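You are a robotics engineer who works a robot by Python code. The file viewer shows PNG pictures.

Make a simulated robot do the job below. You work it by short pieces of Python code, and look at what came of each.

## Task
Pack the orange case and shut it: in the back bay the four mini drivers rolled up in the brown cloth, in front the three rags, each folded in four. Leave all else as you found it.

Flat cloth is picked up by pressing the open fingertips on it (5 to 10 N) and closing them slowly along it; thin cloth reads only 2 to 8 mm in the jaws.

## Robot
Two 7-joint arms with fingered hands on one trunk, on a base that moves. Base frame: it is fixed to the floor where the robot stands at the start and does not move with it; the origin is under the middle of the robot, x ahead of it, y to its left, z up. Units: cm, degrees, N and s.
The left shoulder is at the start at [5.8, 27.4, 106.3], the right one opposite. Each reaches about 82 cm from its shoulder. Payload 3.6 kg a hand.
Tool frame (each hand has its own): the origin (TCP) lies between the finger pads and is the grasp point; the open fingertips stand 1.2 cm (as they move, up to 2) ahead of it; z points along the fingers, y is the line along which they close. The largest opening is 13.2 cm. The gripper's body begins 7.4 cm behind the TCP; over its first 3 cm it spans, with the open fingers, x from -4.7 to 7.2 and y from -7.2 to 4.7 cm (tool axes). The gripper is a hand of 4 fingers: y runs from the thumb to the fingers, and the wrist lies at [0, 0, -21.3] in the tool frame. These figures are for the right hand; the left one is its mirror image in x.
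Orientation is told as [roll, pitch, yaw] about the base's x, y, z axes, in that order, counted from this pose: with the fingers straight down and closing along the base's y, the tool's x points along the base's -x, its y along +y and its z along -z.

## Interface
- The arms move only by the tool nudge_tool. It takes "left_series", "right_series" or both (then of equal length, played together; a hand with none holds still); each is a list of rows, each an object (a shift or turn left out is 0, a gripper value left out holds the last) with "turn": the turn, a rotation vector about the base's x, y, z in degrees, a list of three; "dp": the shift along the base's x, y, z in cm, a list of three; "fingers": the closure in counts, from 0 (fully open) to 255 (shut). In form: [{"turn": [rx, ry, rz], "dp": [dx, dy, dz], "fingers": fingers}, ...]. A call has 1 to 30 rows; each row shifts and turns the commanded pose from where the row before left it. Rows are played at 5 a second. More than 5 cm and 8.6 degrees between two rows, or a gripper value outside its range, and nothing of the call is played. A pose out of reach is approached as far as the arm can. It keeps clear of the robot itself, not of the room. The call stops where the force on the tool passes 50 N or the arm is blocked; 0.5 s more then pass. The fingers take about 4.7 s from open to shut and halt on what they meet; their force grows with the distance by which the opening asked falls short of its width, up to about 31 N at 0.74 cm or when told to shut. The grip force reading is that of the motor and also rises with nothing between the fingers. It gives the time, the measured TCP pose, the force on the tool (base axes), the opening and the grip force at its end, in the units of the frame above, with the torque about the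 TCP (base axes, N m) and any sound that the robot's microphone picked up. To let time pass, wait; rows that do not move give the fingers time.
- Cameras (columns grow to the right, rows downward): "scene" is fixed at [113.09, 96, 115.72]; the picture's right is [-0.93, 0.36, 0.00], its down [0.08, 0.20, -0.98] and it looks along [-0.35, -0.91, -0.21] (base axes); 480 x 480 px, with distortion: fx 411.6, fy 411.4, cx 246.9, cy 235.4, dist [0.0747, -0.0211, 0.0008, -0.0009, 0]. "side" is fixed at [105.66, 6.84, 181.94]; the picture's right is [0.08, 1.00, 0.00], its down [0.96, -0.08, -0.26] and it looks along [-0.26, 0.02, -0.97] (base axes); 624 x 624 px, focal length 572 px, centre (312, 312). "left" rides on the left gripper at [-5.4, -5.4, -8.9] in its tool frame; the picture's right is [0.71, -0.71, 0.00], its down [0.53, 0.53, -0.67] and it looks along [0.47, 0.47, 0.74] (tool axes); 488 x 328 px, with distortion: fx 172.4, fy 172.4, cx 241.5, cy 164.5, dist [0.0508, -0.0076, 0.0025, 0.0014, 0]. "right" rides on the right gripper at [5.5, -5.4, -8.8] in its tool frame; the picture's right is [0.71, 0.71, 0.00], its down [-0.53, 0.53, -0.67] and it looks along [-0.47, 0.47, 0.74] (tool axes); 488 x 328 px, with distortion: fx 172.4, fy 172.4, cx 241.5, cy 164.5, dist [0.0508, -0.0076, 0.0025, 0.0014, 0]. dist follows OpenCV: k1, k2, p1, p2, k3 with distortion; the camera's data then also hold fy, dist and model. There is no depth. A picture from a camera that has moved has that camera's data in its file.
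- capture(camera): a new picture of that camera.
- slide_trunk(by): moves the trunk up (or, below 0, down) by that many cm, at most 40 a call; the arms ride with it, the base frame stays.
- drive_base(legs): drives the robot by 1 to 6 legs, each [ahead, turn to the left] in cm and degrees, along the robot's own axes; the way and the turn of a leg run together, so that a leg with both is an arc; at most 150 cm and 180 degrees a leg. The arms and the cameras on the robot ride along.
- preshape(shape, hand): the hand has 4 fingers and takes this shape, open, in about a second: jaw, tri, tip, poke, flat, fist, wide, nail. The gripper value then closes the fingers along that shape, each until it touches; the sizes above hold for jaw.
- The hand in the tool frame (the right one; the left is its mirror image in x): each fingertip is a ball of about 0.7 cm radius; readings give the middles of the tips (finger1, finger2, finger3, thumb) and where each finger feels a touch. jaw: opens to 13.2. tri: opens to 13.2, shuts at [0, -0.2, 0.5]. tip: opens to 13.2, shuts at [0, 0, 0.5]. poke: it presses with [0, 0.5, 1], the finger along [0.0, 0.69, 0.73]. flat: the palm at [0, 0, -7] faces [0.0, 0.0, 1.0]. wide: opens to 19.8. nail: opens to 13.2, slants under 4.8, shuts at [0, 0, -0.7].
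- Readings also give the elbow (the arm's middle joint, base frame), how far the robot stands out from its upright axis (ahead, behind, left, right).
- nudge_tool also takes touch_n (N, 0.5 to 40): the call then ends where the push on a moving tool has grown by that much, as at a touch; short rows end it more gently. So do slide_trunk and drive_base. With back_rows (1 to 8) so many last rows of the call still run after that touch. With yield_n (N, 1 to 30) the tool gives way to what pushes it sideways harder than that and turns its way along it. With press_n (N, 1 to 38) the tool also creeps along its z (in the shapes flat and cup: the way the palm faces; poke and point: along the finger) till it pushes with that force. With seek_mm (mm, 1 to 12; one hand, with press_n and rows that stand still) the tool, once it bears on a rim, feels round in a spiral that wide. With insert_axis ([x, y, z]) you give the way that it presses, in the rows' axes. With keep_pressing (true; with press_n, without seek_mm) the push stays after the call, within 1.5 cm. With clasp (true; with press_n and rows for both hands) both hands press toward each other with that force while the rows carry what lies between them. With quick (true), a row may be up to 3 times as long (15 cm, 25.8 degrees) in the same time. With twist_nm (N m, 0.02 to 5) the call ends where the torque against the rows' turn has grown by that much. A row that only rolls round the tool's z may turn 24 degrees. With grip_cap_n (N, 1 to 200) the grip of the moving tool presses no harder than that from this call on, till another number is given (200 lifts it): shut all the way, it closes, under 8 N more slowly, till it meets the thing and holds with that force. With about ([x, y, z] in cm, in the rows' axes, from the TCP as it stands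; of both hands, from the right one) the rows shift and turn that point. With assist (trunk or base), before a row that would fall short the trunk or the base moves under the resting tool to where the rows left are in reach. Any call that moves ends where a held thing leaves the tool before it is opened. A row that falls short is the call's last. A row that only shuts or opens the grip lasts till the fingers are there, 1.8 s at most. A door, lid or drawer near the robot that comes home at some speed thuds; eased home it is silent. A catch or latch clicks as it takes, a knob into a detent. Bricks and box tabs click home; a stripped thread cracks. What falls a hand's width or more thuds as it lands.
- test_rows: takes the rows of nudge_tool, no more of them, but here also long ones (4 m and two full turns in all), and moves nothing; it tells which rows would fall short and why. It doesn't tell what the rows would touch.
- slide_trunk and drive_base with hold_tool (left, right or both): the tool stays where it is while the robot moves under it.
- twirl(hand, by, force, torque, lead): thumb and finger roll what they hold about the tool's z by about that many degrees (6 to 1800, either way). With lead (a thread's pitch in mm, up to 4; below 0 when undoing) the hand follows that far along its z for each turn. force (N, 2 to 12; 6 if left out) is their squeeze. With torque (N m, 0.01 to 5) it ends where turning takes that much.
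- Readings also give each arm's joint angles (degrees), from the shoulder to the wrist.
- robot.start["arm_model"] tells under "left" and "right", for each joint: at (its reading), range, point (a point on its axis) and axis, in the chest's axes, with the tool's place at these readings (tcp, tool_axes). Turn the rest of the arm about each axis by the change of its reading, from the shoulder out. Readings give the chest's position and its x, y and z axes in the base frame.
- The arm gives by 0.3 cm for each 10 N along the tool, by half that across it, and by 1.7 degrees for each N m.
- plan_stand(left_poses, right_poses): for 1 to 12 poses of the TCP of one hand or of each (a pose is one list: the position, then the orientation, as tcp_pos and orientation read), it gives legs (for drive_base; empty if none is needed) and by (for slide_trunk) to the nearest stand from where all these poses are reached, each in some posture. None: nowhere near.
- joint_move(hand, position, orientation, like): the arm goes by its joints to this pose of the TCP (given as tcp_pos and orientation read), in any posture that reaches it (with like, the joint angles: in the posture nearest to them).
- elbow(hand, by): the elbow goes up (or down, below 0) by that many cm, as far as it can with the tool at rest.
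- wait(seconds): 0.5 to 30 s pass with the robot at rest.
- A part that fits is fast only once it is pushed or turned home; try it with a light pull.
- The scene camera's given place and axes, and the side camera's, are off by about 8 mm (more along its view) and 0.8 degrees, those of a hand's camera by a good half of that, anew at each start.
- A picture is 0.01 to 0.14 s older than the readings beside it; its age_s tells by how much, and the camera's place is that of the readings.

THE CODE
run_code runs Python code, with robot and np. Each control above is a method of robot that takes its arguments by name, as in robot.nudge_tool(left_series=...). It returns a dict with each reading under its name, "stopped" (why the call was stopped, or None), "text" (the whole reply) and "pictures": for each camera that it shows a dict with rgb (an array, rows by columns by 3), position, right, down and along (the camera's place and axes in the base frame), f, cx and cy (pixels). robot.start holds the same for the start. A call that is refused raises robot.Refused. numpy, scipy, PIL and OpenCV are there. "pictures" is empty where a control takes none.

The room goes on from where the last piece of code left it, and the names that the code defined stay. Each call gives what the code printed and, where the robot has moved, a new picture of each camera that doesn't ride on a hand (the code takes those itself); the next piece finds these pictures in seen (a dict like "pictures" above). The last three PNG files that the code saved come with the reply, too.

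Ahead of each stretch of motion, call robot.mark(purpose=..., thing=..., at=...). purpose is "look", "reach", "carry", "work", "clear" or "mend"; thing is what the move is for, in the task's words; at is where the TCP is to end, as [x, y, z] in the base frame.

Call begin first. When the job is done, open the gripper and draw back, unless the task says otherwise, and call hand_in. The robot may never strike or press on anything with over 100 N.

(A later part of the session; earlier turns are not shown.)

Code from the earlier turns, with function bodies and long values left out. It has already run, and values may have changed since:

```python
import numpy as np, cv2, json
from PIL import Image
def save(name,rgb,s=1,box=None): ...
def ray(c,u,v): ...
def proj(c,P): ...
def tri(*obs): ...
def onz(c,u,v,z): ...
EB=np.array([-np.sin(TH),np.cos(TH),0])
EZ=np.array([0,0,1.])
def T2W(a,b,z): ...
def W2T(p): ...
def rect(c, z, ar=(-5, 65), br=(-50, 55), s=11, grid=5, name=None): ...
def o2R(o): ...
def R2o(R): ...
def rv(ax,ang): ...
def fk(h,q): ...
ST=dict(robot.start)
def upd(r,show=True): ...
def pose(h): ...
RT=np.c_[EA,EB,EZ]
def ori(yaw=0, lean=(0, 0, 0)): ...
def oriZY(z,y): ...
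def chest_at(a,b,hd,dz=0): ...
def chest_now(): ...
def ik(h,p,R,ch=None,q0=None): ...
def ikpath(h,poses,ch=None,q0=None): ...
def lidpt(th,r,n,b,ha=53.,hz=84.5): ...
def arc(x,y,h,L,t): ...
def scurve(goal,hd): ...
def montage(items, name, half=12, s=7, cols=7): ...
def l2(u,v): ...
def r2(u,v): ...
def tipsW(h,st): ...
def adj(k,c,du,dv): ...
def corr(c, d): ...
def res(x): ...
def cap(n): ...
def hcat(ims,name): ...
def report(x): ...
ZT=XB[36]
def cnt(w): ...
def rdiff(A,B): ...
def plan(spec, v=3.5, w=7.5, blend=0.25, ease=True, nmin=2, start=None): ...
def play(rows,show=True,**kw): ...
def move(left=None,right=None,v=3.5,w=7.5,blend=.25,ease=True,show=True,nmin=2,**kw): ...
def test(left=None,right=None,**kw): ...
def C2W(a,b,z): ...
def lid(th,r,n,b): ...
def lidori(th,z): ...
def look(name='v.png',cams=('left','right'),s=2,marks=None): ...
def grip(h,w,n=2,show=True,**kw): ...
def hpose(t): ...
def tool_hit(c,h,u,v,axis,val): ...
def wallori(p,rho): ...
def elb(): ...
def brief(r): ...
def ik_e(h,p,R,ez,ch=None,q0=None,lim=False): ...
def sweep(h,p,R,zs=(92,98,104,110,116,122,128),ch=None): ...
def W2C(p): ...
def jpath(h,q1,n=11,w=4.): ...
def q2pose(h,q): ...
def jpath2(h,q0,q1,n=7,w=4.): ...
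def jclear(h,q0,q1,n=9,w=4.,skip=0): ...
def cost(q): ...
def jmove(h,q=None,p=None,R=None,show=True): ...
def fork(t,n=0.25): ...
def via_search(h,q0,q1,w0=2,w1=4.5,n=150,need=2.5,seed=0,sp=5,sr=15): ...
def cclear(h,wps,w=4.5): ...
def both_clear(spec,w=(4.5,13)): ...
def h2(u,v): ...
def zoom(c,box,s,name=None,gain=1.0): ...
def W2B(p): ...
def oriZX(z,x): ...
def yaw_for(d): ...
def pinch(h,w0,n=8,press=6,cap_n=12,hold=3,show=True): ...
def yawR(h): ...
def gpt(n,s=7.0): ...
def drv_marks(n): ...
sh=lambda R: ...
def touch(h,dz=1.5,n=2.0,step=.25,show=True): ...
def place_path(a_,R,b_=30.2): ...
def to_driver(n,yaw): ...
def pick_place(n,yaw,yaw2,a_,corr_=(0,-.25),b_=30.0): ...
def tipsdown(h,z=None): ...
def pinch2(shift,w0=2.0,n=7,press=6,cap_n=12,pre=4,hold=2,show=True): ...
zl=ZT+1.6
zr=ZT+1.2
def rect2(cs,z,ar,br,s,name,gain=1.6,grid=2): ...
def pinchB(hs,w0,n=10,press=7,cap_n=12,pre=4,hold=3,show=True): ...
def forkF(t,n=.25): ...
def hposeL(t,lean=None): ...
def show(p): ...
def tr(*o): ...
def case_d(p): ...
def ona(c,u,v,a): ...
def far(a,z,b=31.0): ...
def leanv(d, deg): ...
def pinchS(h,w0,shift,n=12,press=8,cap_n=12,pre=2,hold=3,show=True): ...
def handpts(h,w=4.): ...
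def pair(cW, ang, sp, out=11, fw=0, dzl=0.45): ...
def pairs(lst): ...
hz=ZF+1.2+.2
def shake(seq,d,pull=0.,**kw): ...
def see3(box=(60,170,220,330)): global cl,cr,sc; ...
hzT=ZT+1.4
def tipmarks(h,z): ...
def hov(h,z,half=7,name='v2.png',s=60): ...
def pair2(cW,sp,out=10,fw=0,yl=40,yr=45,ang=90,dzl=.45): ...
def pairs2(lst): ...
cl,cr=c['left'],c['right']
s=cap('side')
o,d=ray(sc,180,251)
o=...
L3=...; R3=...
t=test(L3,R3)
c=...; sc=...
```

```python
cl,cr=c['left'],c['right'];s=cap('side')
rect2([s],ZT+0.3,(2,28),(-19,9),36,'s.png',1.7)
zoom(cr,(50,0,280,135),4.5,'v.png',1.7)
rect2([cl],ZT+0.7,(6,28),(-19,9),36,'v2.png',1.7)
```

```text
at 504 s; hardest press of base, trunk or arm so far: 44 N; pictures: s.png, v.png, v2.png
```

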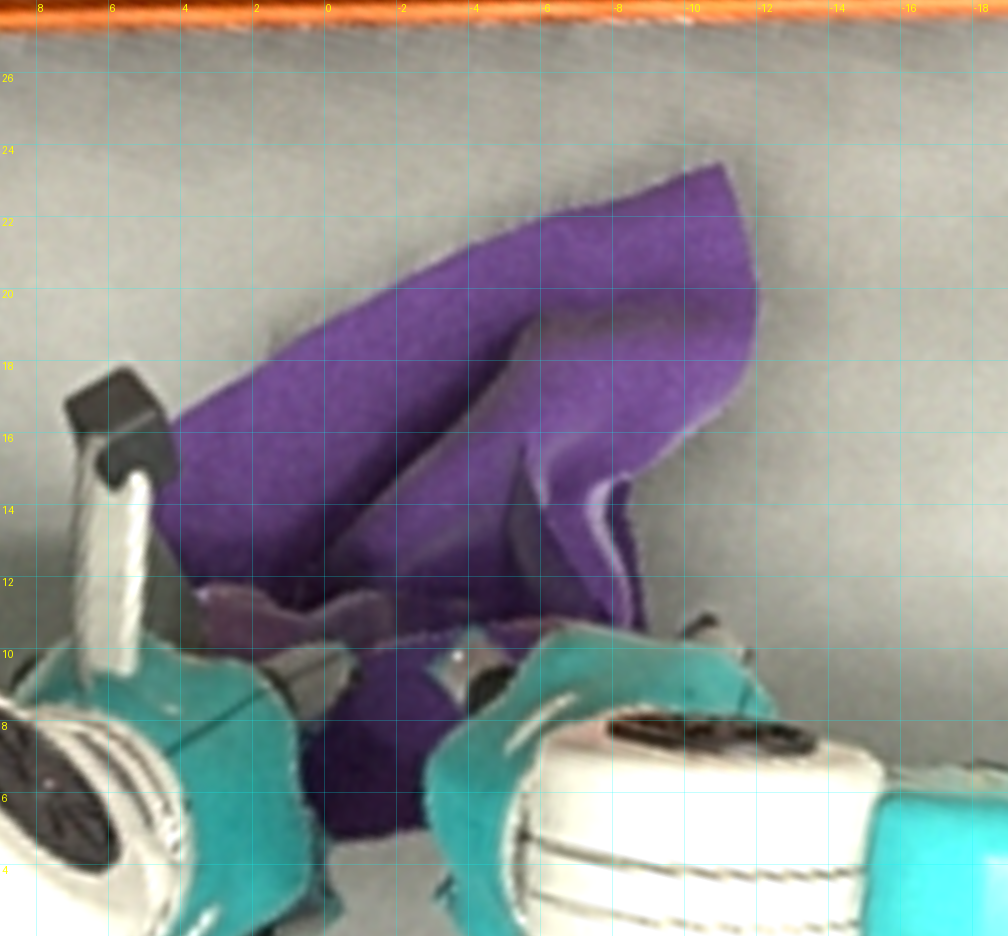

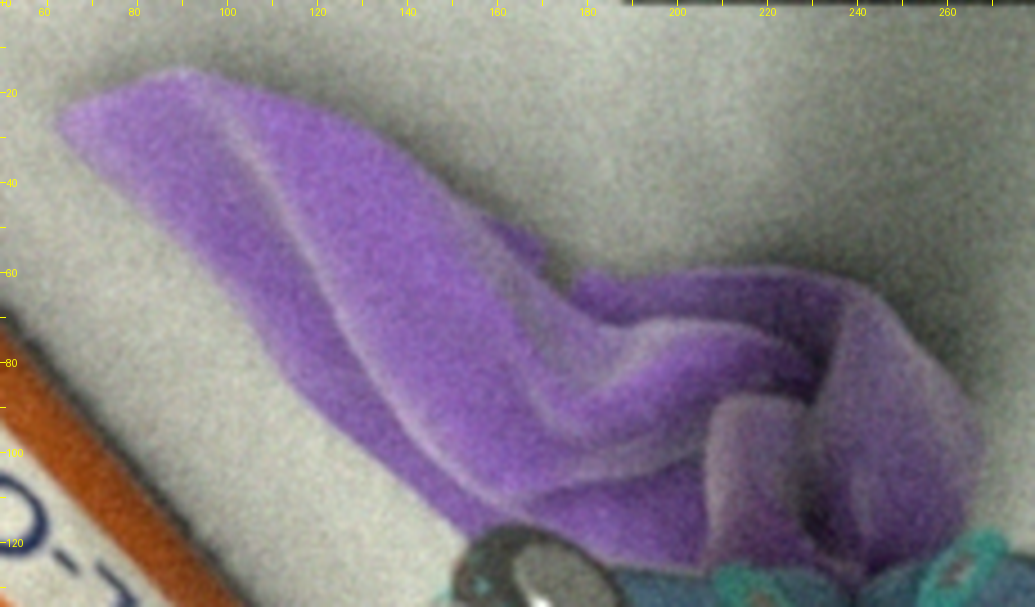

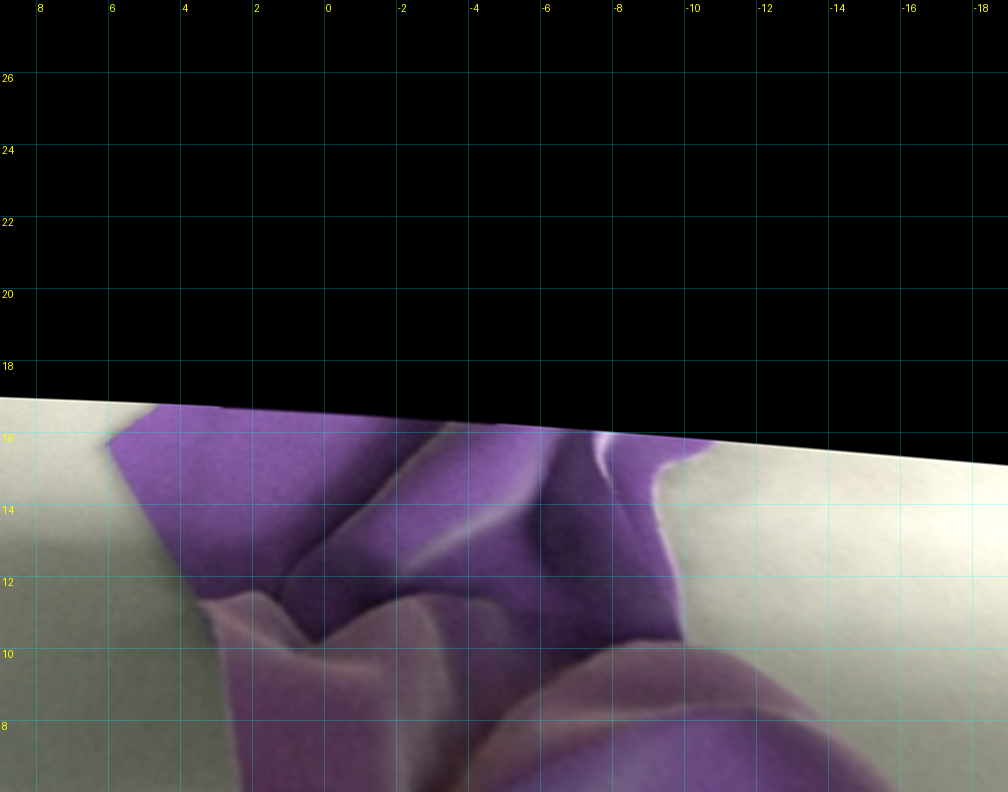

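```python
Lh=[(T2W(7.5,8,zl+9),ori(15,leanv((0,1),6))),(T2W(7,16,zl+6),ori(-10,leanv((0,1),6)))]
Rh=[(T2W(11,-5.5,zr+11),ori(55,leanv((0,-1),6)),2.6),(T2W(15.0,3.6,zr+4.5),ori(75),2.4)]
both_clear({'left':Lh,'right':Rh},(1.7,3));t=test(Lh,Rh)
if 'every row is in reach' in t['text']:
    robot.mark(purpose='mend',thing='purple rag',at=T2W(15.2,4.4,zr).tolist())
    r=grip('right',3.4,n=3,show=False)
    r=move(Lh,Rh,v=2.2,w=6)
    c=look('v.png',('left','right'),2)
    cr=hov('right',ZT+0.15,name='v2.png')
```

```text
min hands, caseL, caseR, tableL, tableR [ 1.5 14.2  7.5  6.2  4.5]
10 rows: left hand would fall short: row 7, 8, 9 (row 7: joint 4 at its end (1 is at the shoulder); short by 2.0 cm and 6.0 degrees; the last pose is in reach with the trunk moved by 10.0 cm; with assist the robot looks for a place from which the rows are in reach)
left fingertips at the last pose, as now bent (base frame): [[84.2, 31.4, 85.2], [83.4, 32.3, 85.1], [82.4, 31.4, 85.1], [83.4, 30.4, 85.3]]
right fingertips at the last pose, as now bent (base frame): [[93.2, 19.5, 83.2], [92.7, 20.5, 83.5], [93.3, 21.2, 83.3], [94.2, 20.3, 83.3]]
at 504 s; hardest press of base, trunk or arm so far: 44 N; pictures: scene, side
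```

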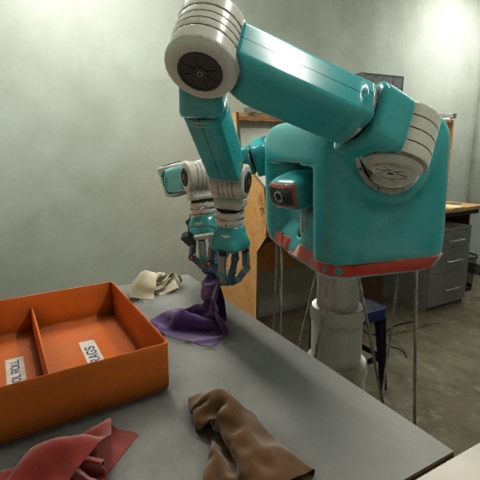

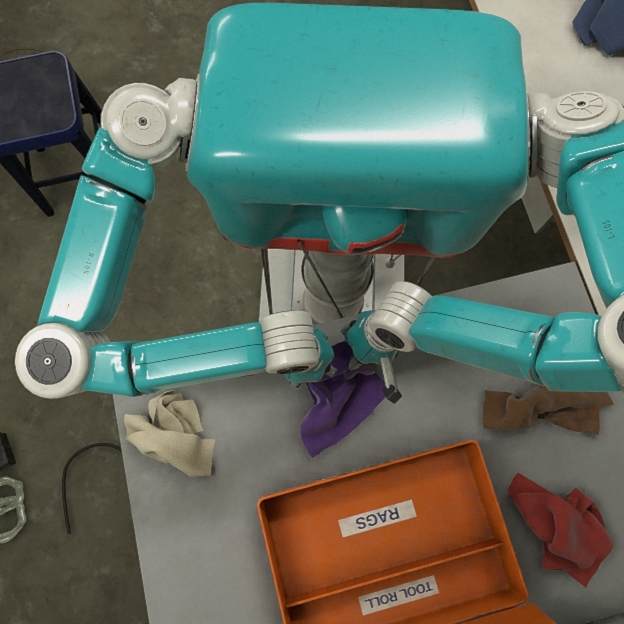

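```python
Lh=[(T2W(8.3,9,zl+8.5),ori(22,leanv((.6,1),10))),(T2W(9,16.5,zl+5.5),ori(5,leanv((1,.6),18)))]
Rh=[(T2W(11,-5.5,zr+11),ori(55,leanv((0,-1),6)),2.6),(T2W(15.0,3.6,zr+4.5),ori(75),2.4)]
both_clear({'left':Lh,'right':Rh},(1.7,3));t=test(Lh,Rh)
if 'every row is in reach' in t['text']:
    robot.mark(purpose='mend',thing='purple rag',at=T2W(15.2,4.4,zr).tolist())
    r=grip('right',3.4,n=3,show=False)
    r=move(Lh,Rh,v=2.2,w=6)
    c=look('v.png',('left','right'),2)
    cr=hov('right',ZT+0.15,name='v2.png')
```

```text
min hands, caseL, caseR, tableL, tableR [2.3 9.6 7.5 5.5 4.5]
9 rows: every row is in reach
left fingertips at the last pose, as now bent (base frame): [[86.0, 32.3, 84.5], [85.0, 33.0, 84.6], [84.3, 31.9, 84.9], [85.5, 31.2, 84.9]]
right fingertips at the last pose, as now bent (base frame): [[93.2, 19.5, 83.1], [92.7, 20.5, 83.4], [93.3, 21.2, 83.3], [94.2, 20.3, 83.3]]
t=508.3 stopped=None
 l: T[8.92, 16.49, 84.93] o[-8.1, 16.6, 12.9] F[0.5, 0.3, 1.1] open 1.52 g 11.7 q[106, 54, -131, 141, -99, 29, 27]
 r: T[14.93, 3.63, 83.48] o[-0.1, -0.2, 84.0] F[0.2, 0.4, 0.4] open 2.42 g 0.0 q[79, 7, -80, 92, 74, -86, -81]
elbows [ 23.5  37.3 126.6] [  8.9 -24.6 107.9]
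at 508 s; hardest press of base, trunk or arm so far: 44 N; pictures: scene, side, v.png, v2.png
```

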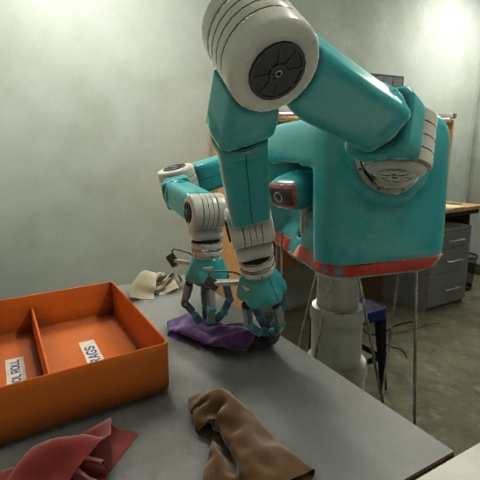

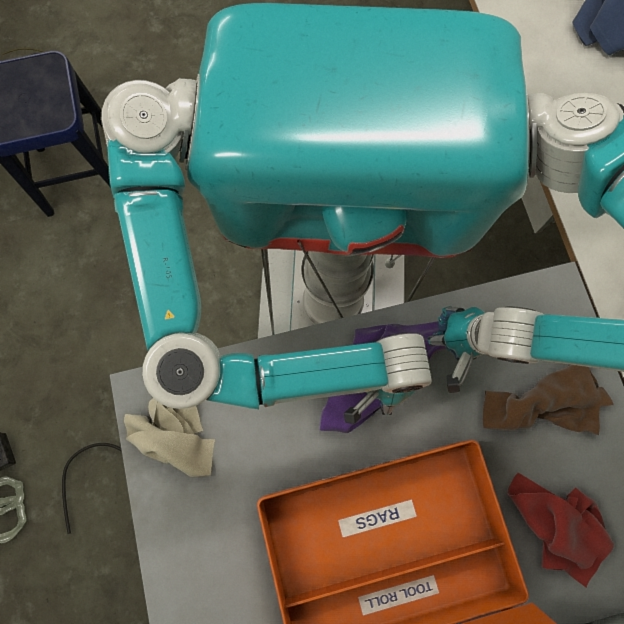

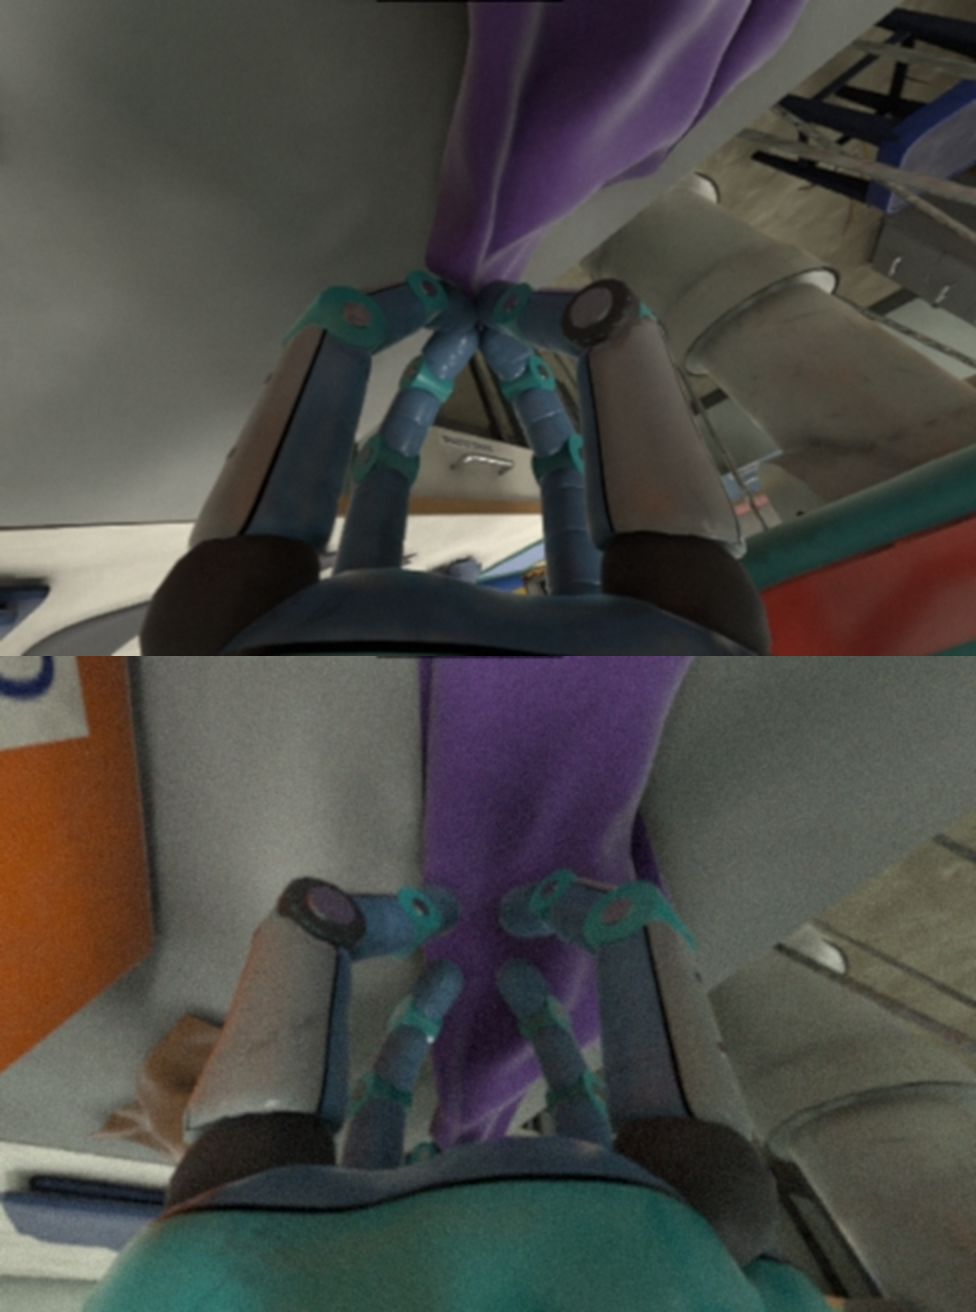

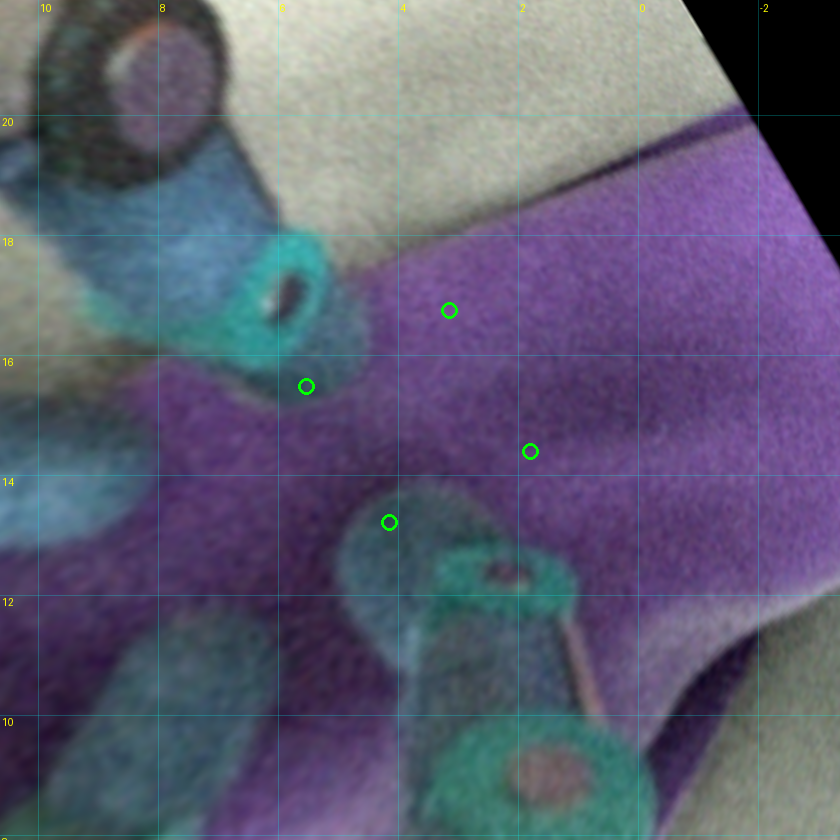

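```python
sc=cap('scene');s=cap('side');cr=c['right'];cl=c['left']
zoom(sc,(155,295,300,365),7.5,'sc.png',1.8)
zoom(cr,(190,130,320,260),8,'v.png',2.4)
rect2([s],ZT+0.3,(0,26),(-12,20),32,'s.png',1.7)
```

```text
at 508 s; hardest press of base, trunk or arm so far: 44 N; pictures: sc.png, v.png, s.png
```

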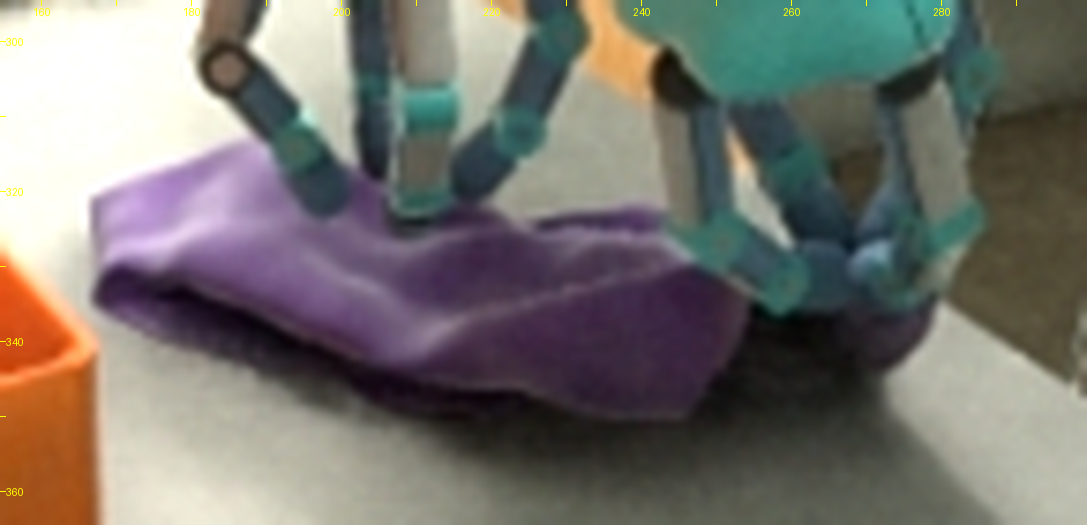

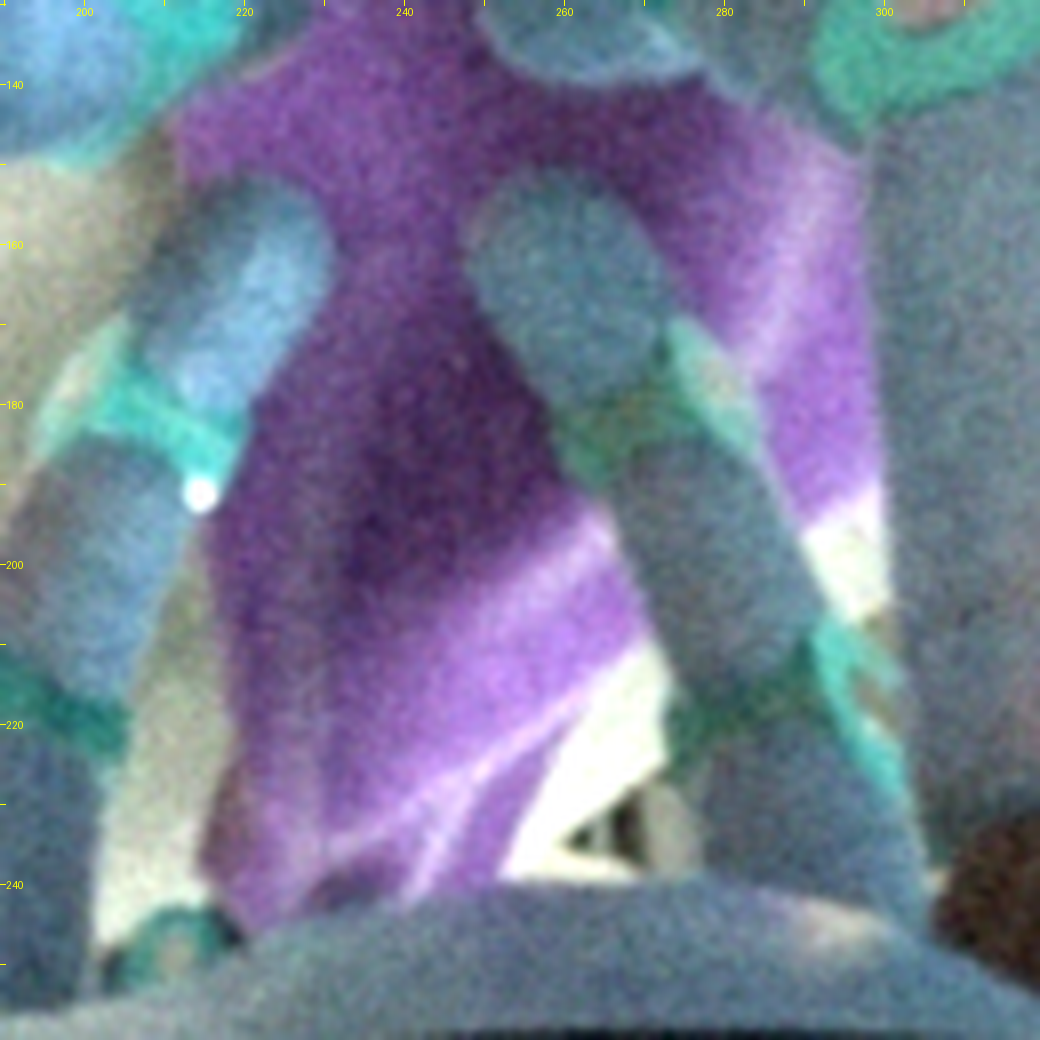

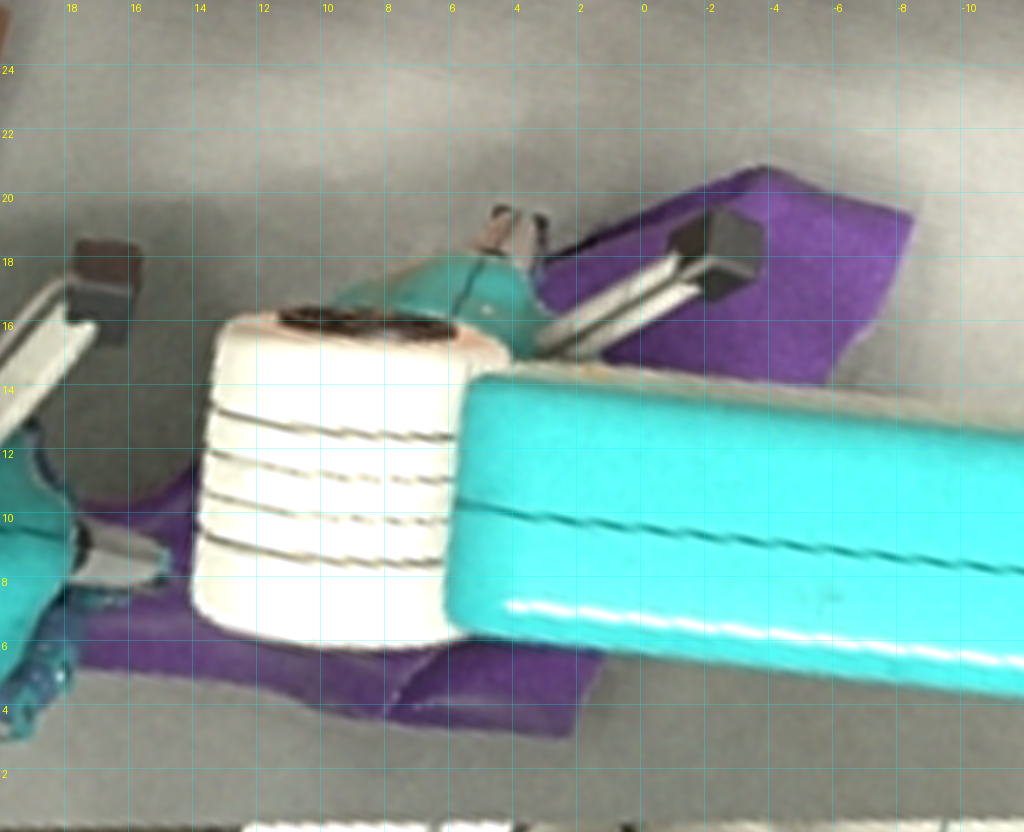

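```python
Rh=[(T2W(5.2,2.2,zr+3.2),ori(42),2.3)]
both_clear({'right':Rh},(1.7,3));t=test(None,Rh)
if 'every row is in reach' in t['text']:
    robot.mark(purpose='reach',thing='purple rag',at=T2W(4.4,3.0,zr).tolist())
    r=move(None,Rh,v=2.2,w=7)
    c=look('v.png',('right',),2)
    cr=hov('right',ZT+0.15,half=8,name='v2.png')
    sc=cap('scene');zoom(sc,(155,285,300,365),7.5,'sc.png',1.8)
```

```text
min hands, caseL, caseR, tableL, tableR [3.2 9.5 8.1 5.5 3.2]
7 rows: every row is in reach
right fingertips at the last pose, as now bent (base frame): [[82.7, 16.0, 81.8], [82.5, 18.6, 81.8], [85.1, 19.0, 81.8], [85.4, 16.3, 81.8]]
t=510.2 stopped=None
 l: T[8.91, 16.47, 84.95] o[-8.1, 16.5, 13.0] F[0.8, 0.0, 0.9] open 1.52 g 12.3 q[106, 54, -131, 141, -99, 29, 27]
 r: T[5.25, 2.16, 82.31] o[-0.3, 0.2, 51.3] F[0.2, 0.2, 0.1] open 2.28 g 0.1 q[71, 9, -82, 112, 67, -92, -33]
elbows [ 23.5  37.3 126.7] [  7.4 -26.6 104. ]
at 510 s; hardest press of base, trunk or arm so far: 44 N; pictures: scene, side, v.png, v2.png, sc.png
```

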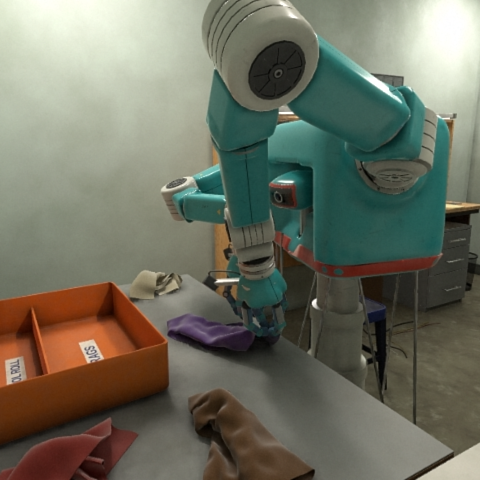

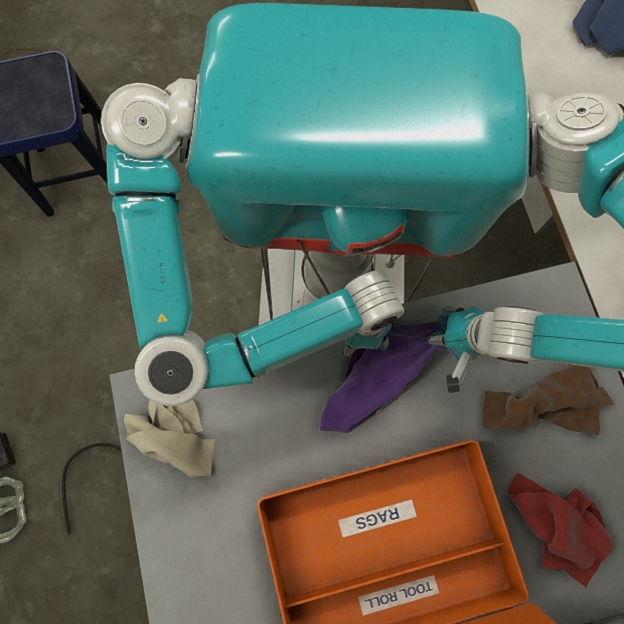

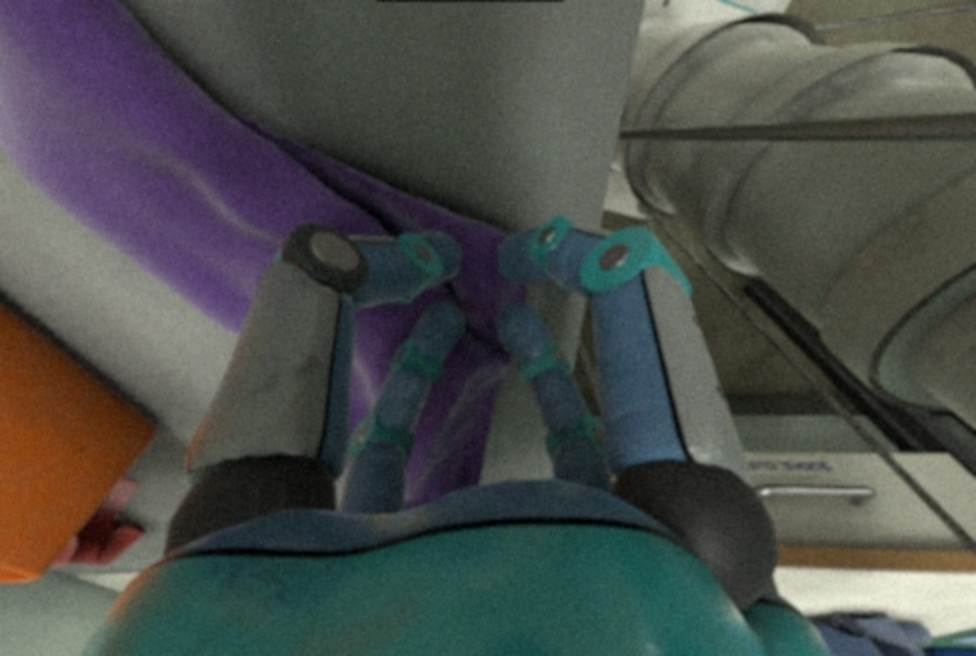

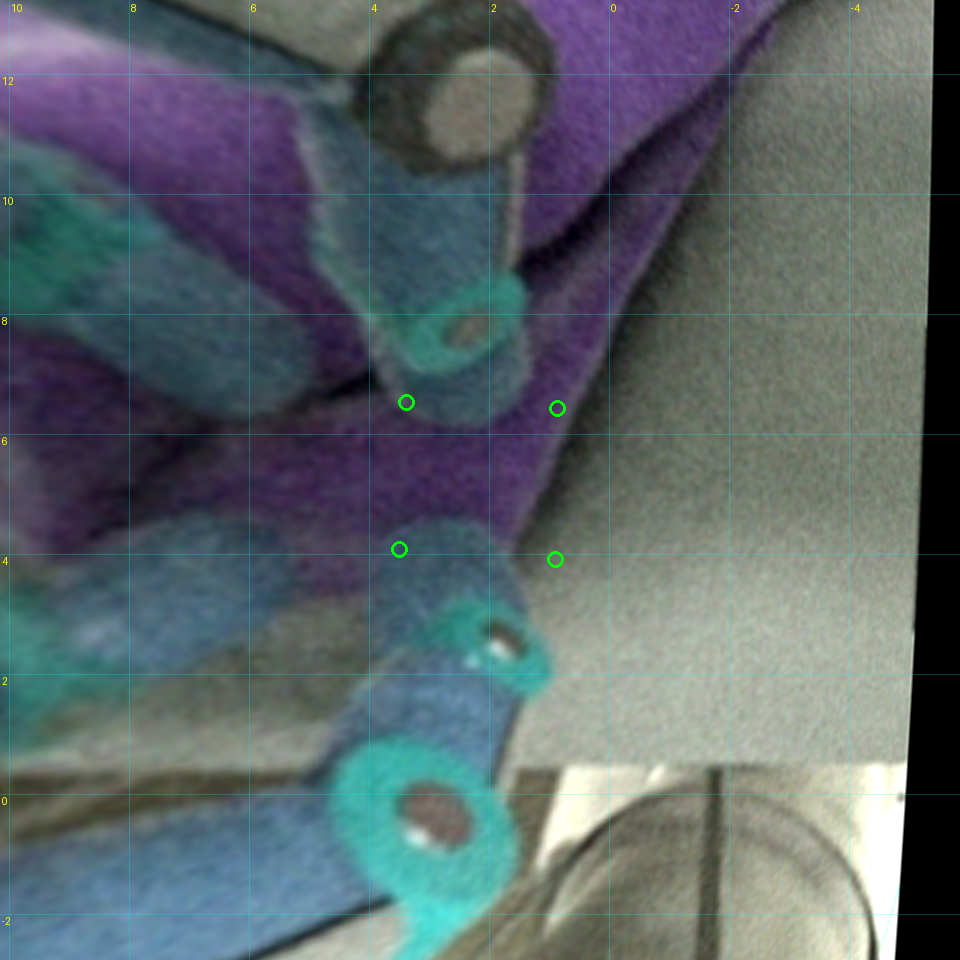

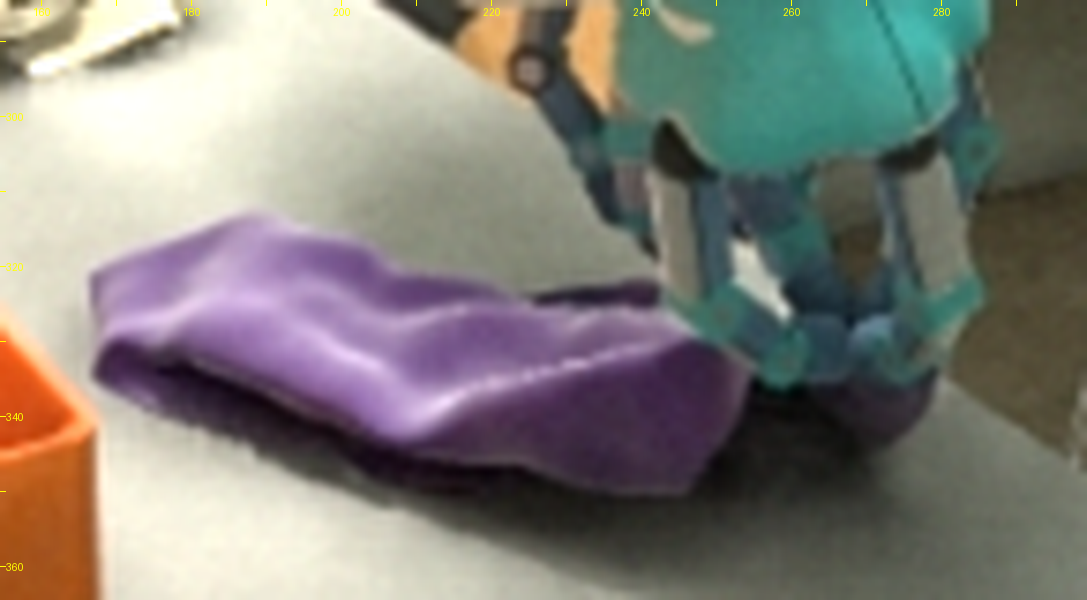

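```python
def capn(cam,n=6):
    cs=[cap(cam) for _ in range(n)];c0=dict(cs[0]);c0['rgb']=np.mean([x['rgb'].astype(float) for x in cs],0);return c0
cr=capn('right')
zoom(cr,(110,50,280,200),6.5,'v.png',2.6)
print(ST['time'])
```

```text
510.2
at 510 s; hardest press of base, trunk or arm so far: 44 N; pictures: v.png
```

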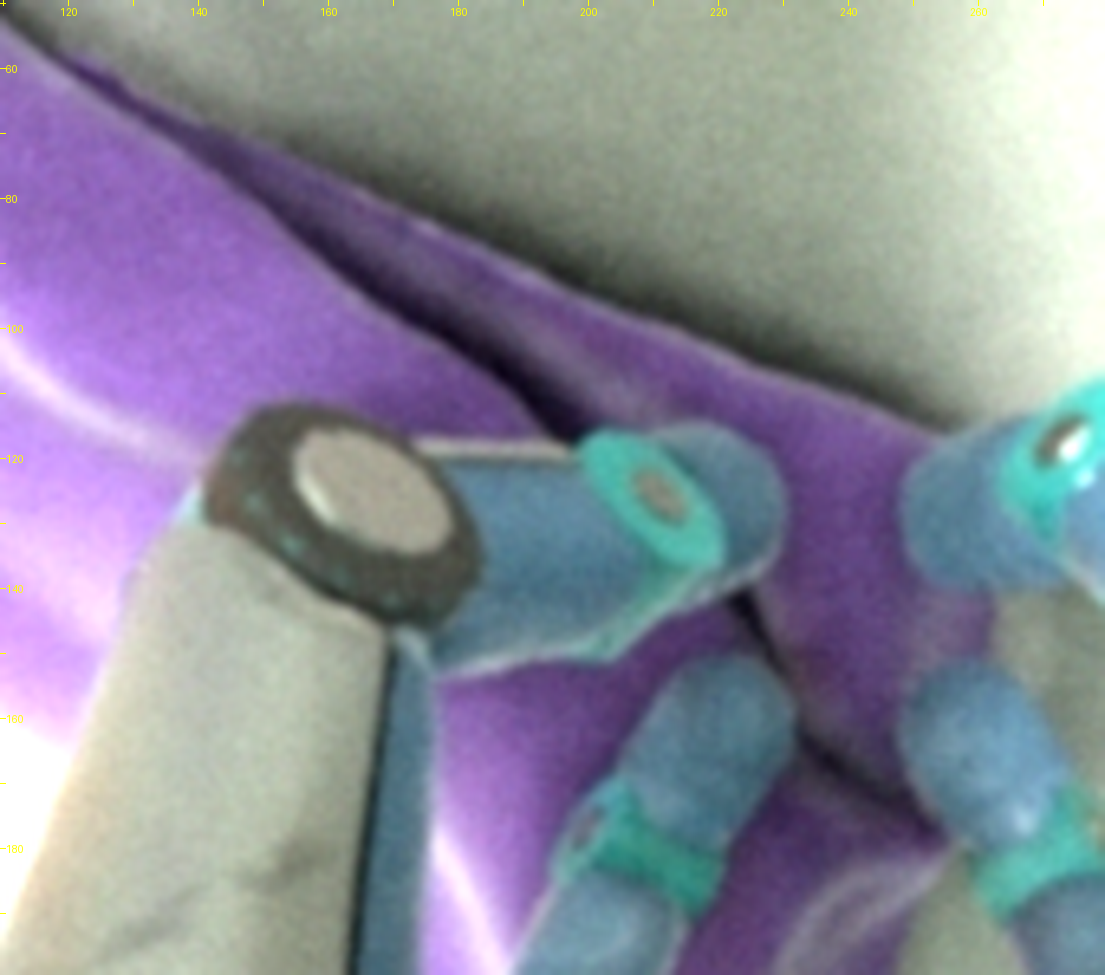

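```python
Lh=[(T2W(12,13,zl+15),ori(20,leanv((1,.6),12))),(T2W(15,6,zl+33.5),ori(45,leanv((0,1),8)))]
Rh=[(T2W(7,-7,zr+8),ori(44)),(T2W(13,-14,zr+15),ori(45,leanv((0,-1),30)))]
both_clear({'left':Lh,'right':Rh},(1.7,3));t=test(Lh,Rh)
if 'every row is in reach' in t['text']:
    robot.mark(purpose='mend',thing='purple rag',at=Lh[-1][0].tolist())
    r=move(Lh,Rh,v=3,w=7)
    c=look('v.png',('left','right'),2)
    sc=cap('scene');zoom(sc,(140,160,300,360),5.5,'sc.png',1.8)
```

```text
min hands, caseL, caseR, tableL, tableR [ 7.3  9.8 13.8  6.2  3.6]
11 rows: every row is in reach
left fingertips at the last pose, as now bent (base frame): [[93.4, 23.4, 112.6], [92.2, 23.3, 112.6], [92.3, 22.0, 112.7], [93.7, 22.2, 112.7]]
right fingertips at the last pose, as now bent (base frame): [[92.9, 1.7, 92.9], [92.6, 3.9, 94.2], [95.1, 4.3, 94.2], [95.5, 2.1, 92.9]]
t=513.9 stopped=None
 l: T[15.05, 6.03, 112.92] o[-5.4, 5.6, 53.9] F[0.8, 0.2, 0.7] open 1.43 g 11.9 q[140, 58, -104, 122, -45, 64, 47]
 r: T[13.05, -14.02, 93.95] o[22.4, -20.9, 49.9] F[-0.2, 0.2, 0.2] open 2.28 g 0.0 q[60, 53, -54, 121, 95, -73, -77]
elbows [ 13.7  36.9 141.5] [ -4.2 -47.7 108.5]
at 517 s; hardest press of base, trunk or arm so far: 44 N; pictures: scene, side, v.png, sc.png
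```

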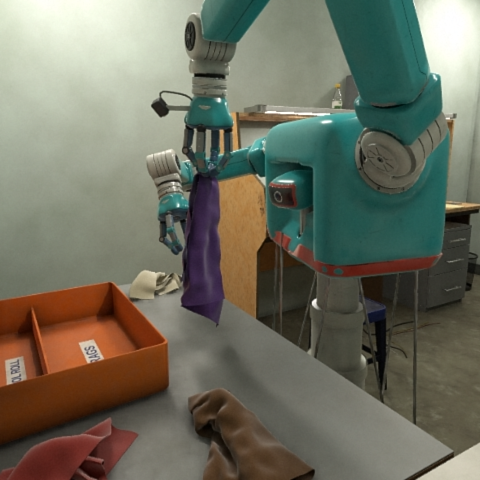

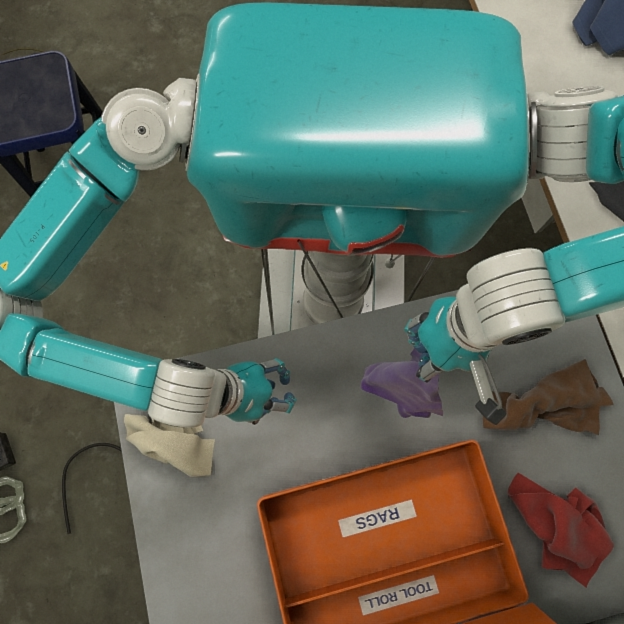

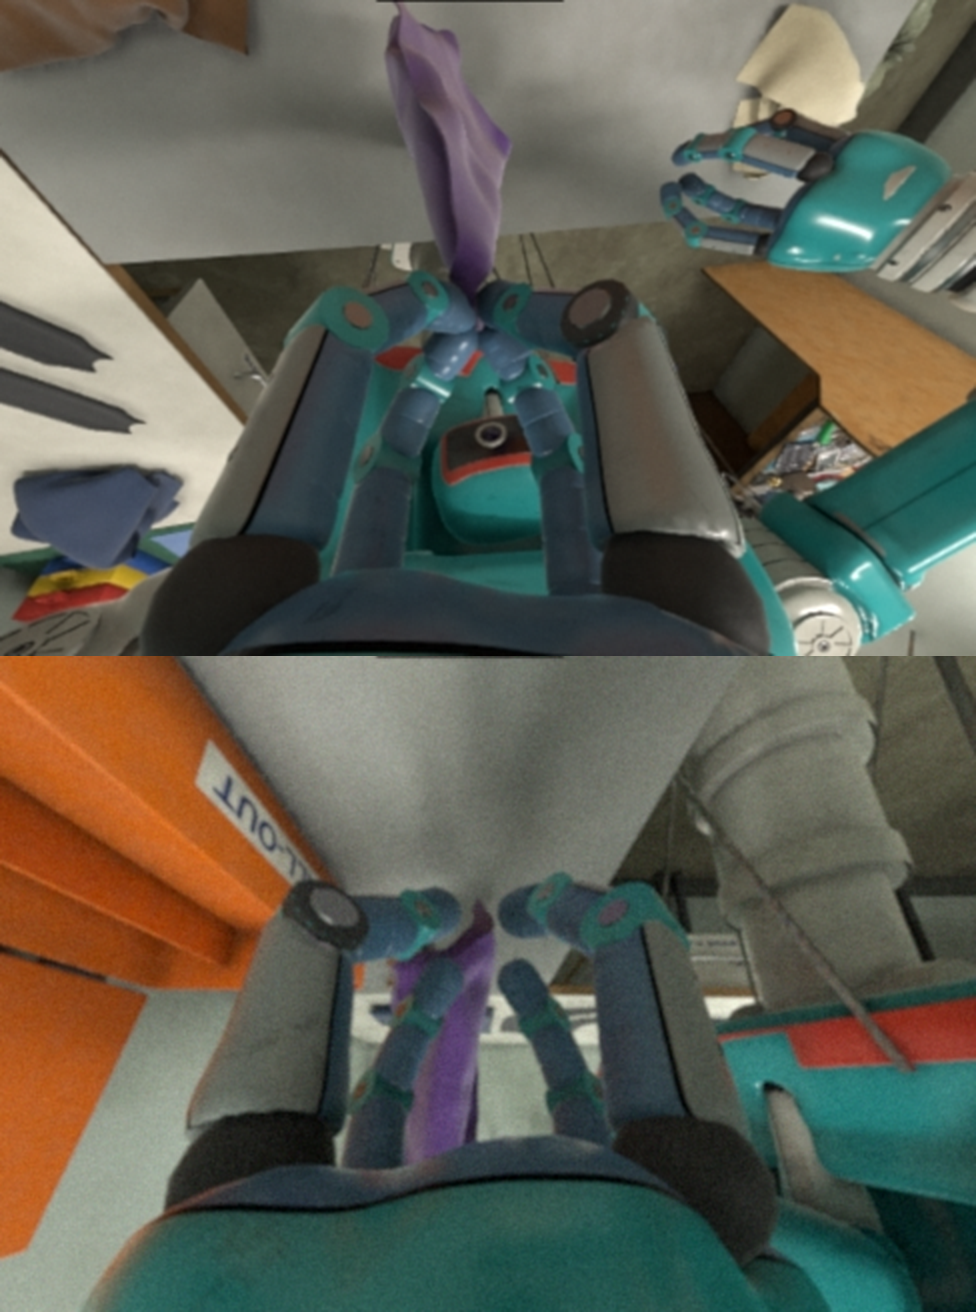

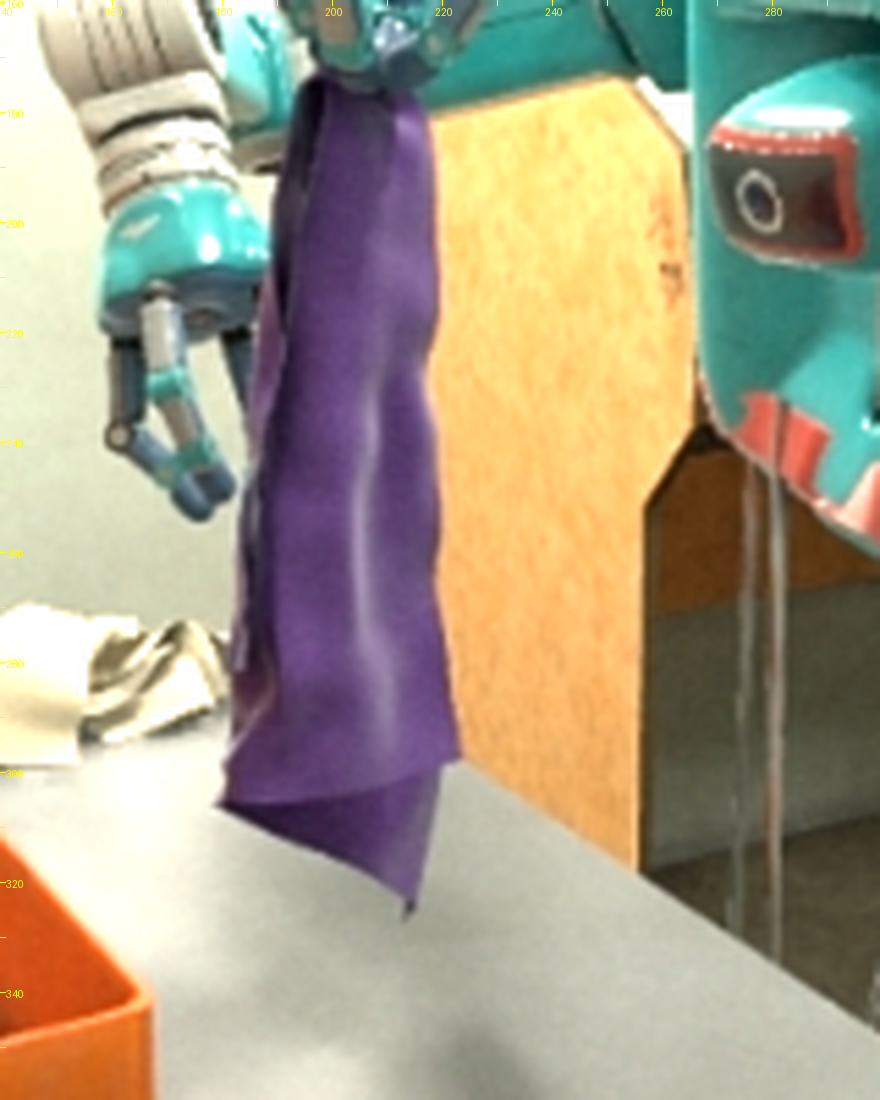

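```python
s=capn('side');cl=capn('left');cr=capn('right');sc=capn('scene')
zoom(s,(350,345,455,430),9,'s.png',1.8)
I1=zoom(cl,(170,0,280,160),6,None,2.2);I2=zoom(cr,(180,110,270,255),6.6,None,2.2)
M=Image.new('RGB',(I1.width+I2.width,I1.height));M.paste(I1,(0,0));M.paste(I2,(I1.width,0));M.save('v.png')
zoom(sc,(168,235,238,335),11,'sc.png',2.4)
```

```text
at 518 s; hardest press of base, trunk or arm so far: 44 N; pictures: s.png, v.png, sc.png
```

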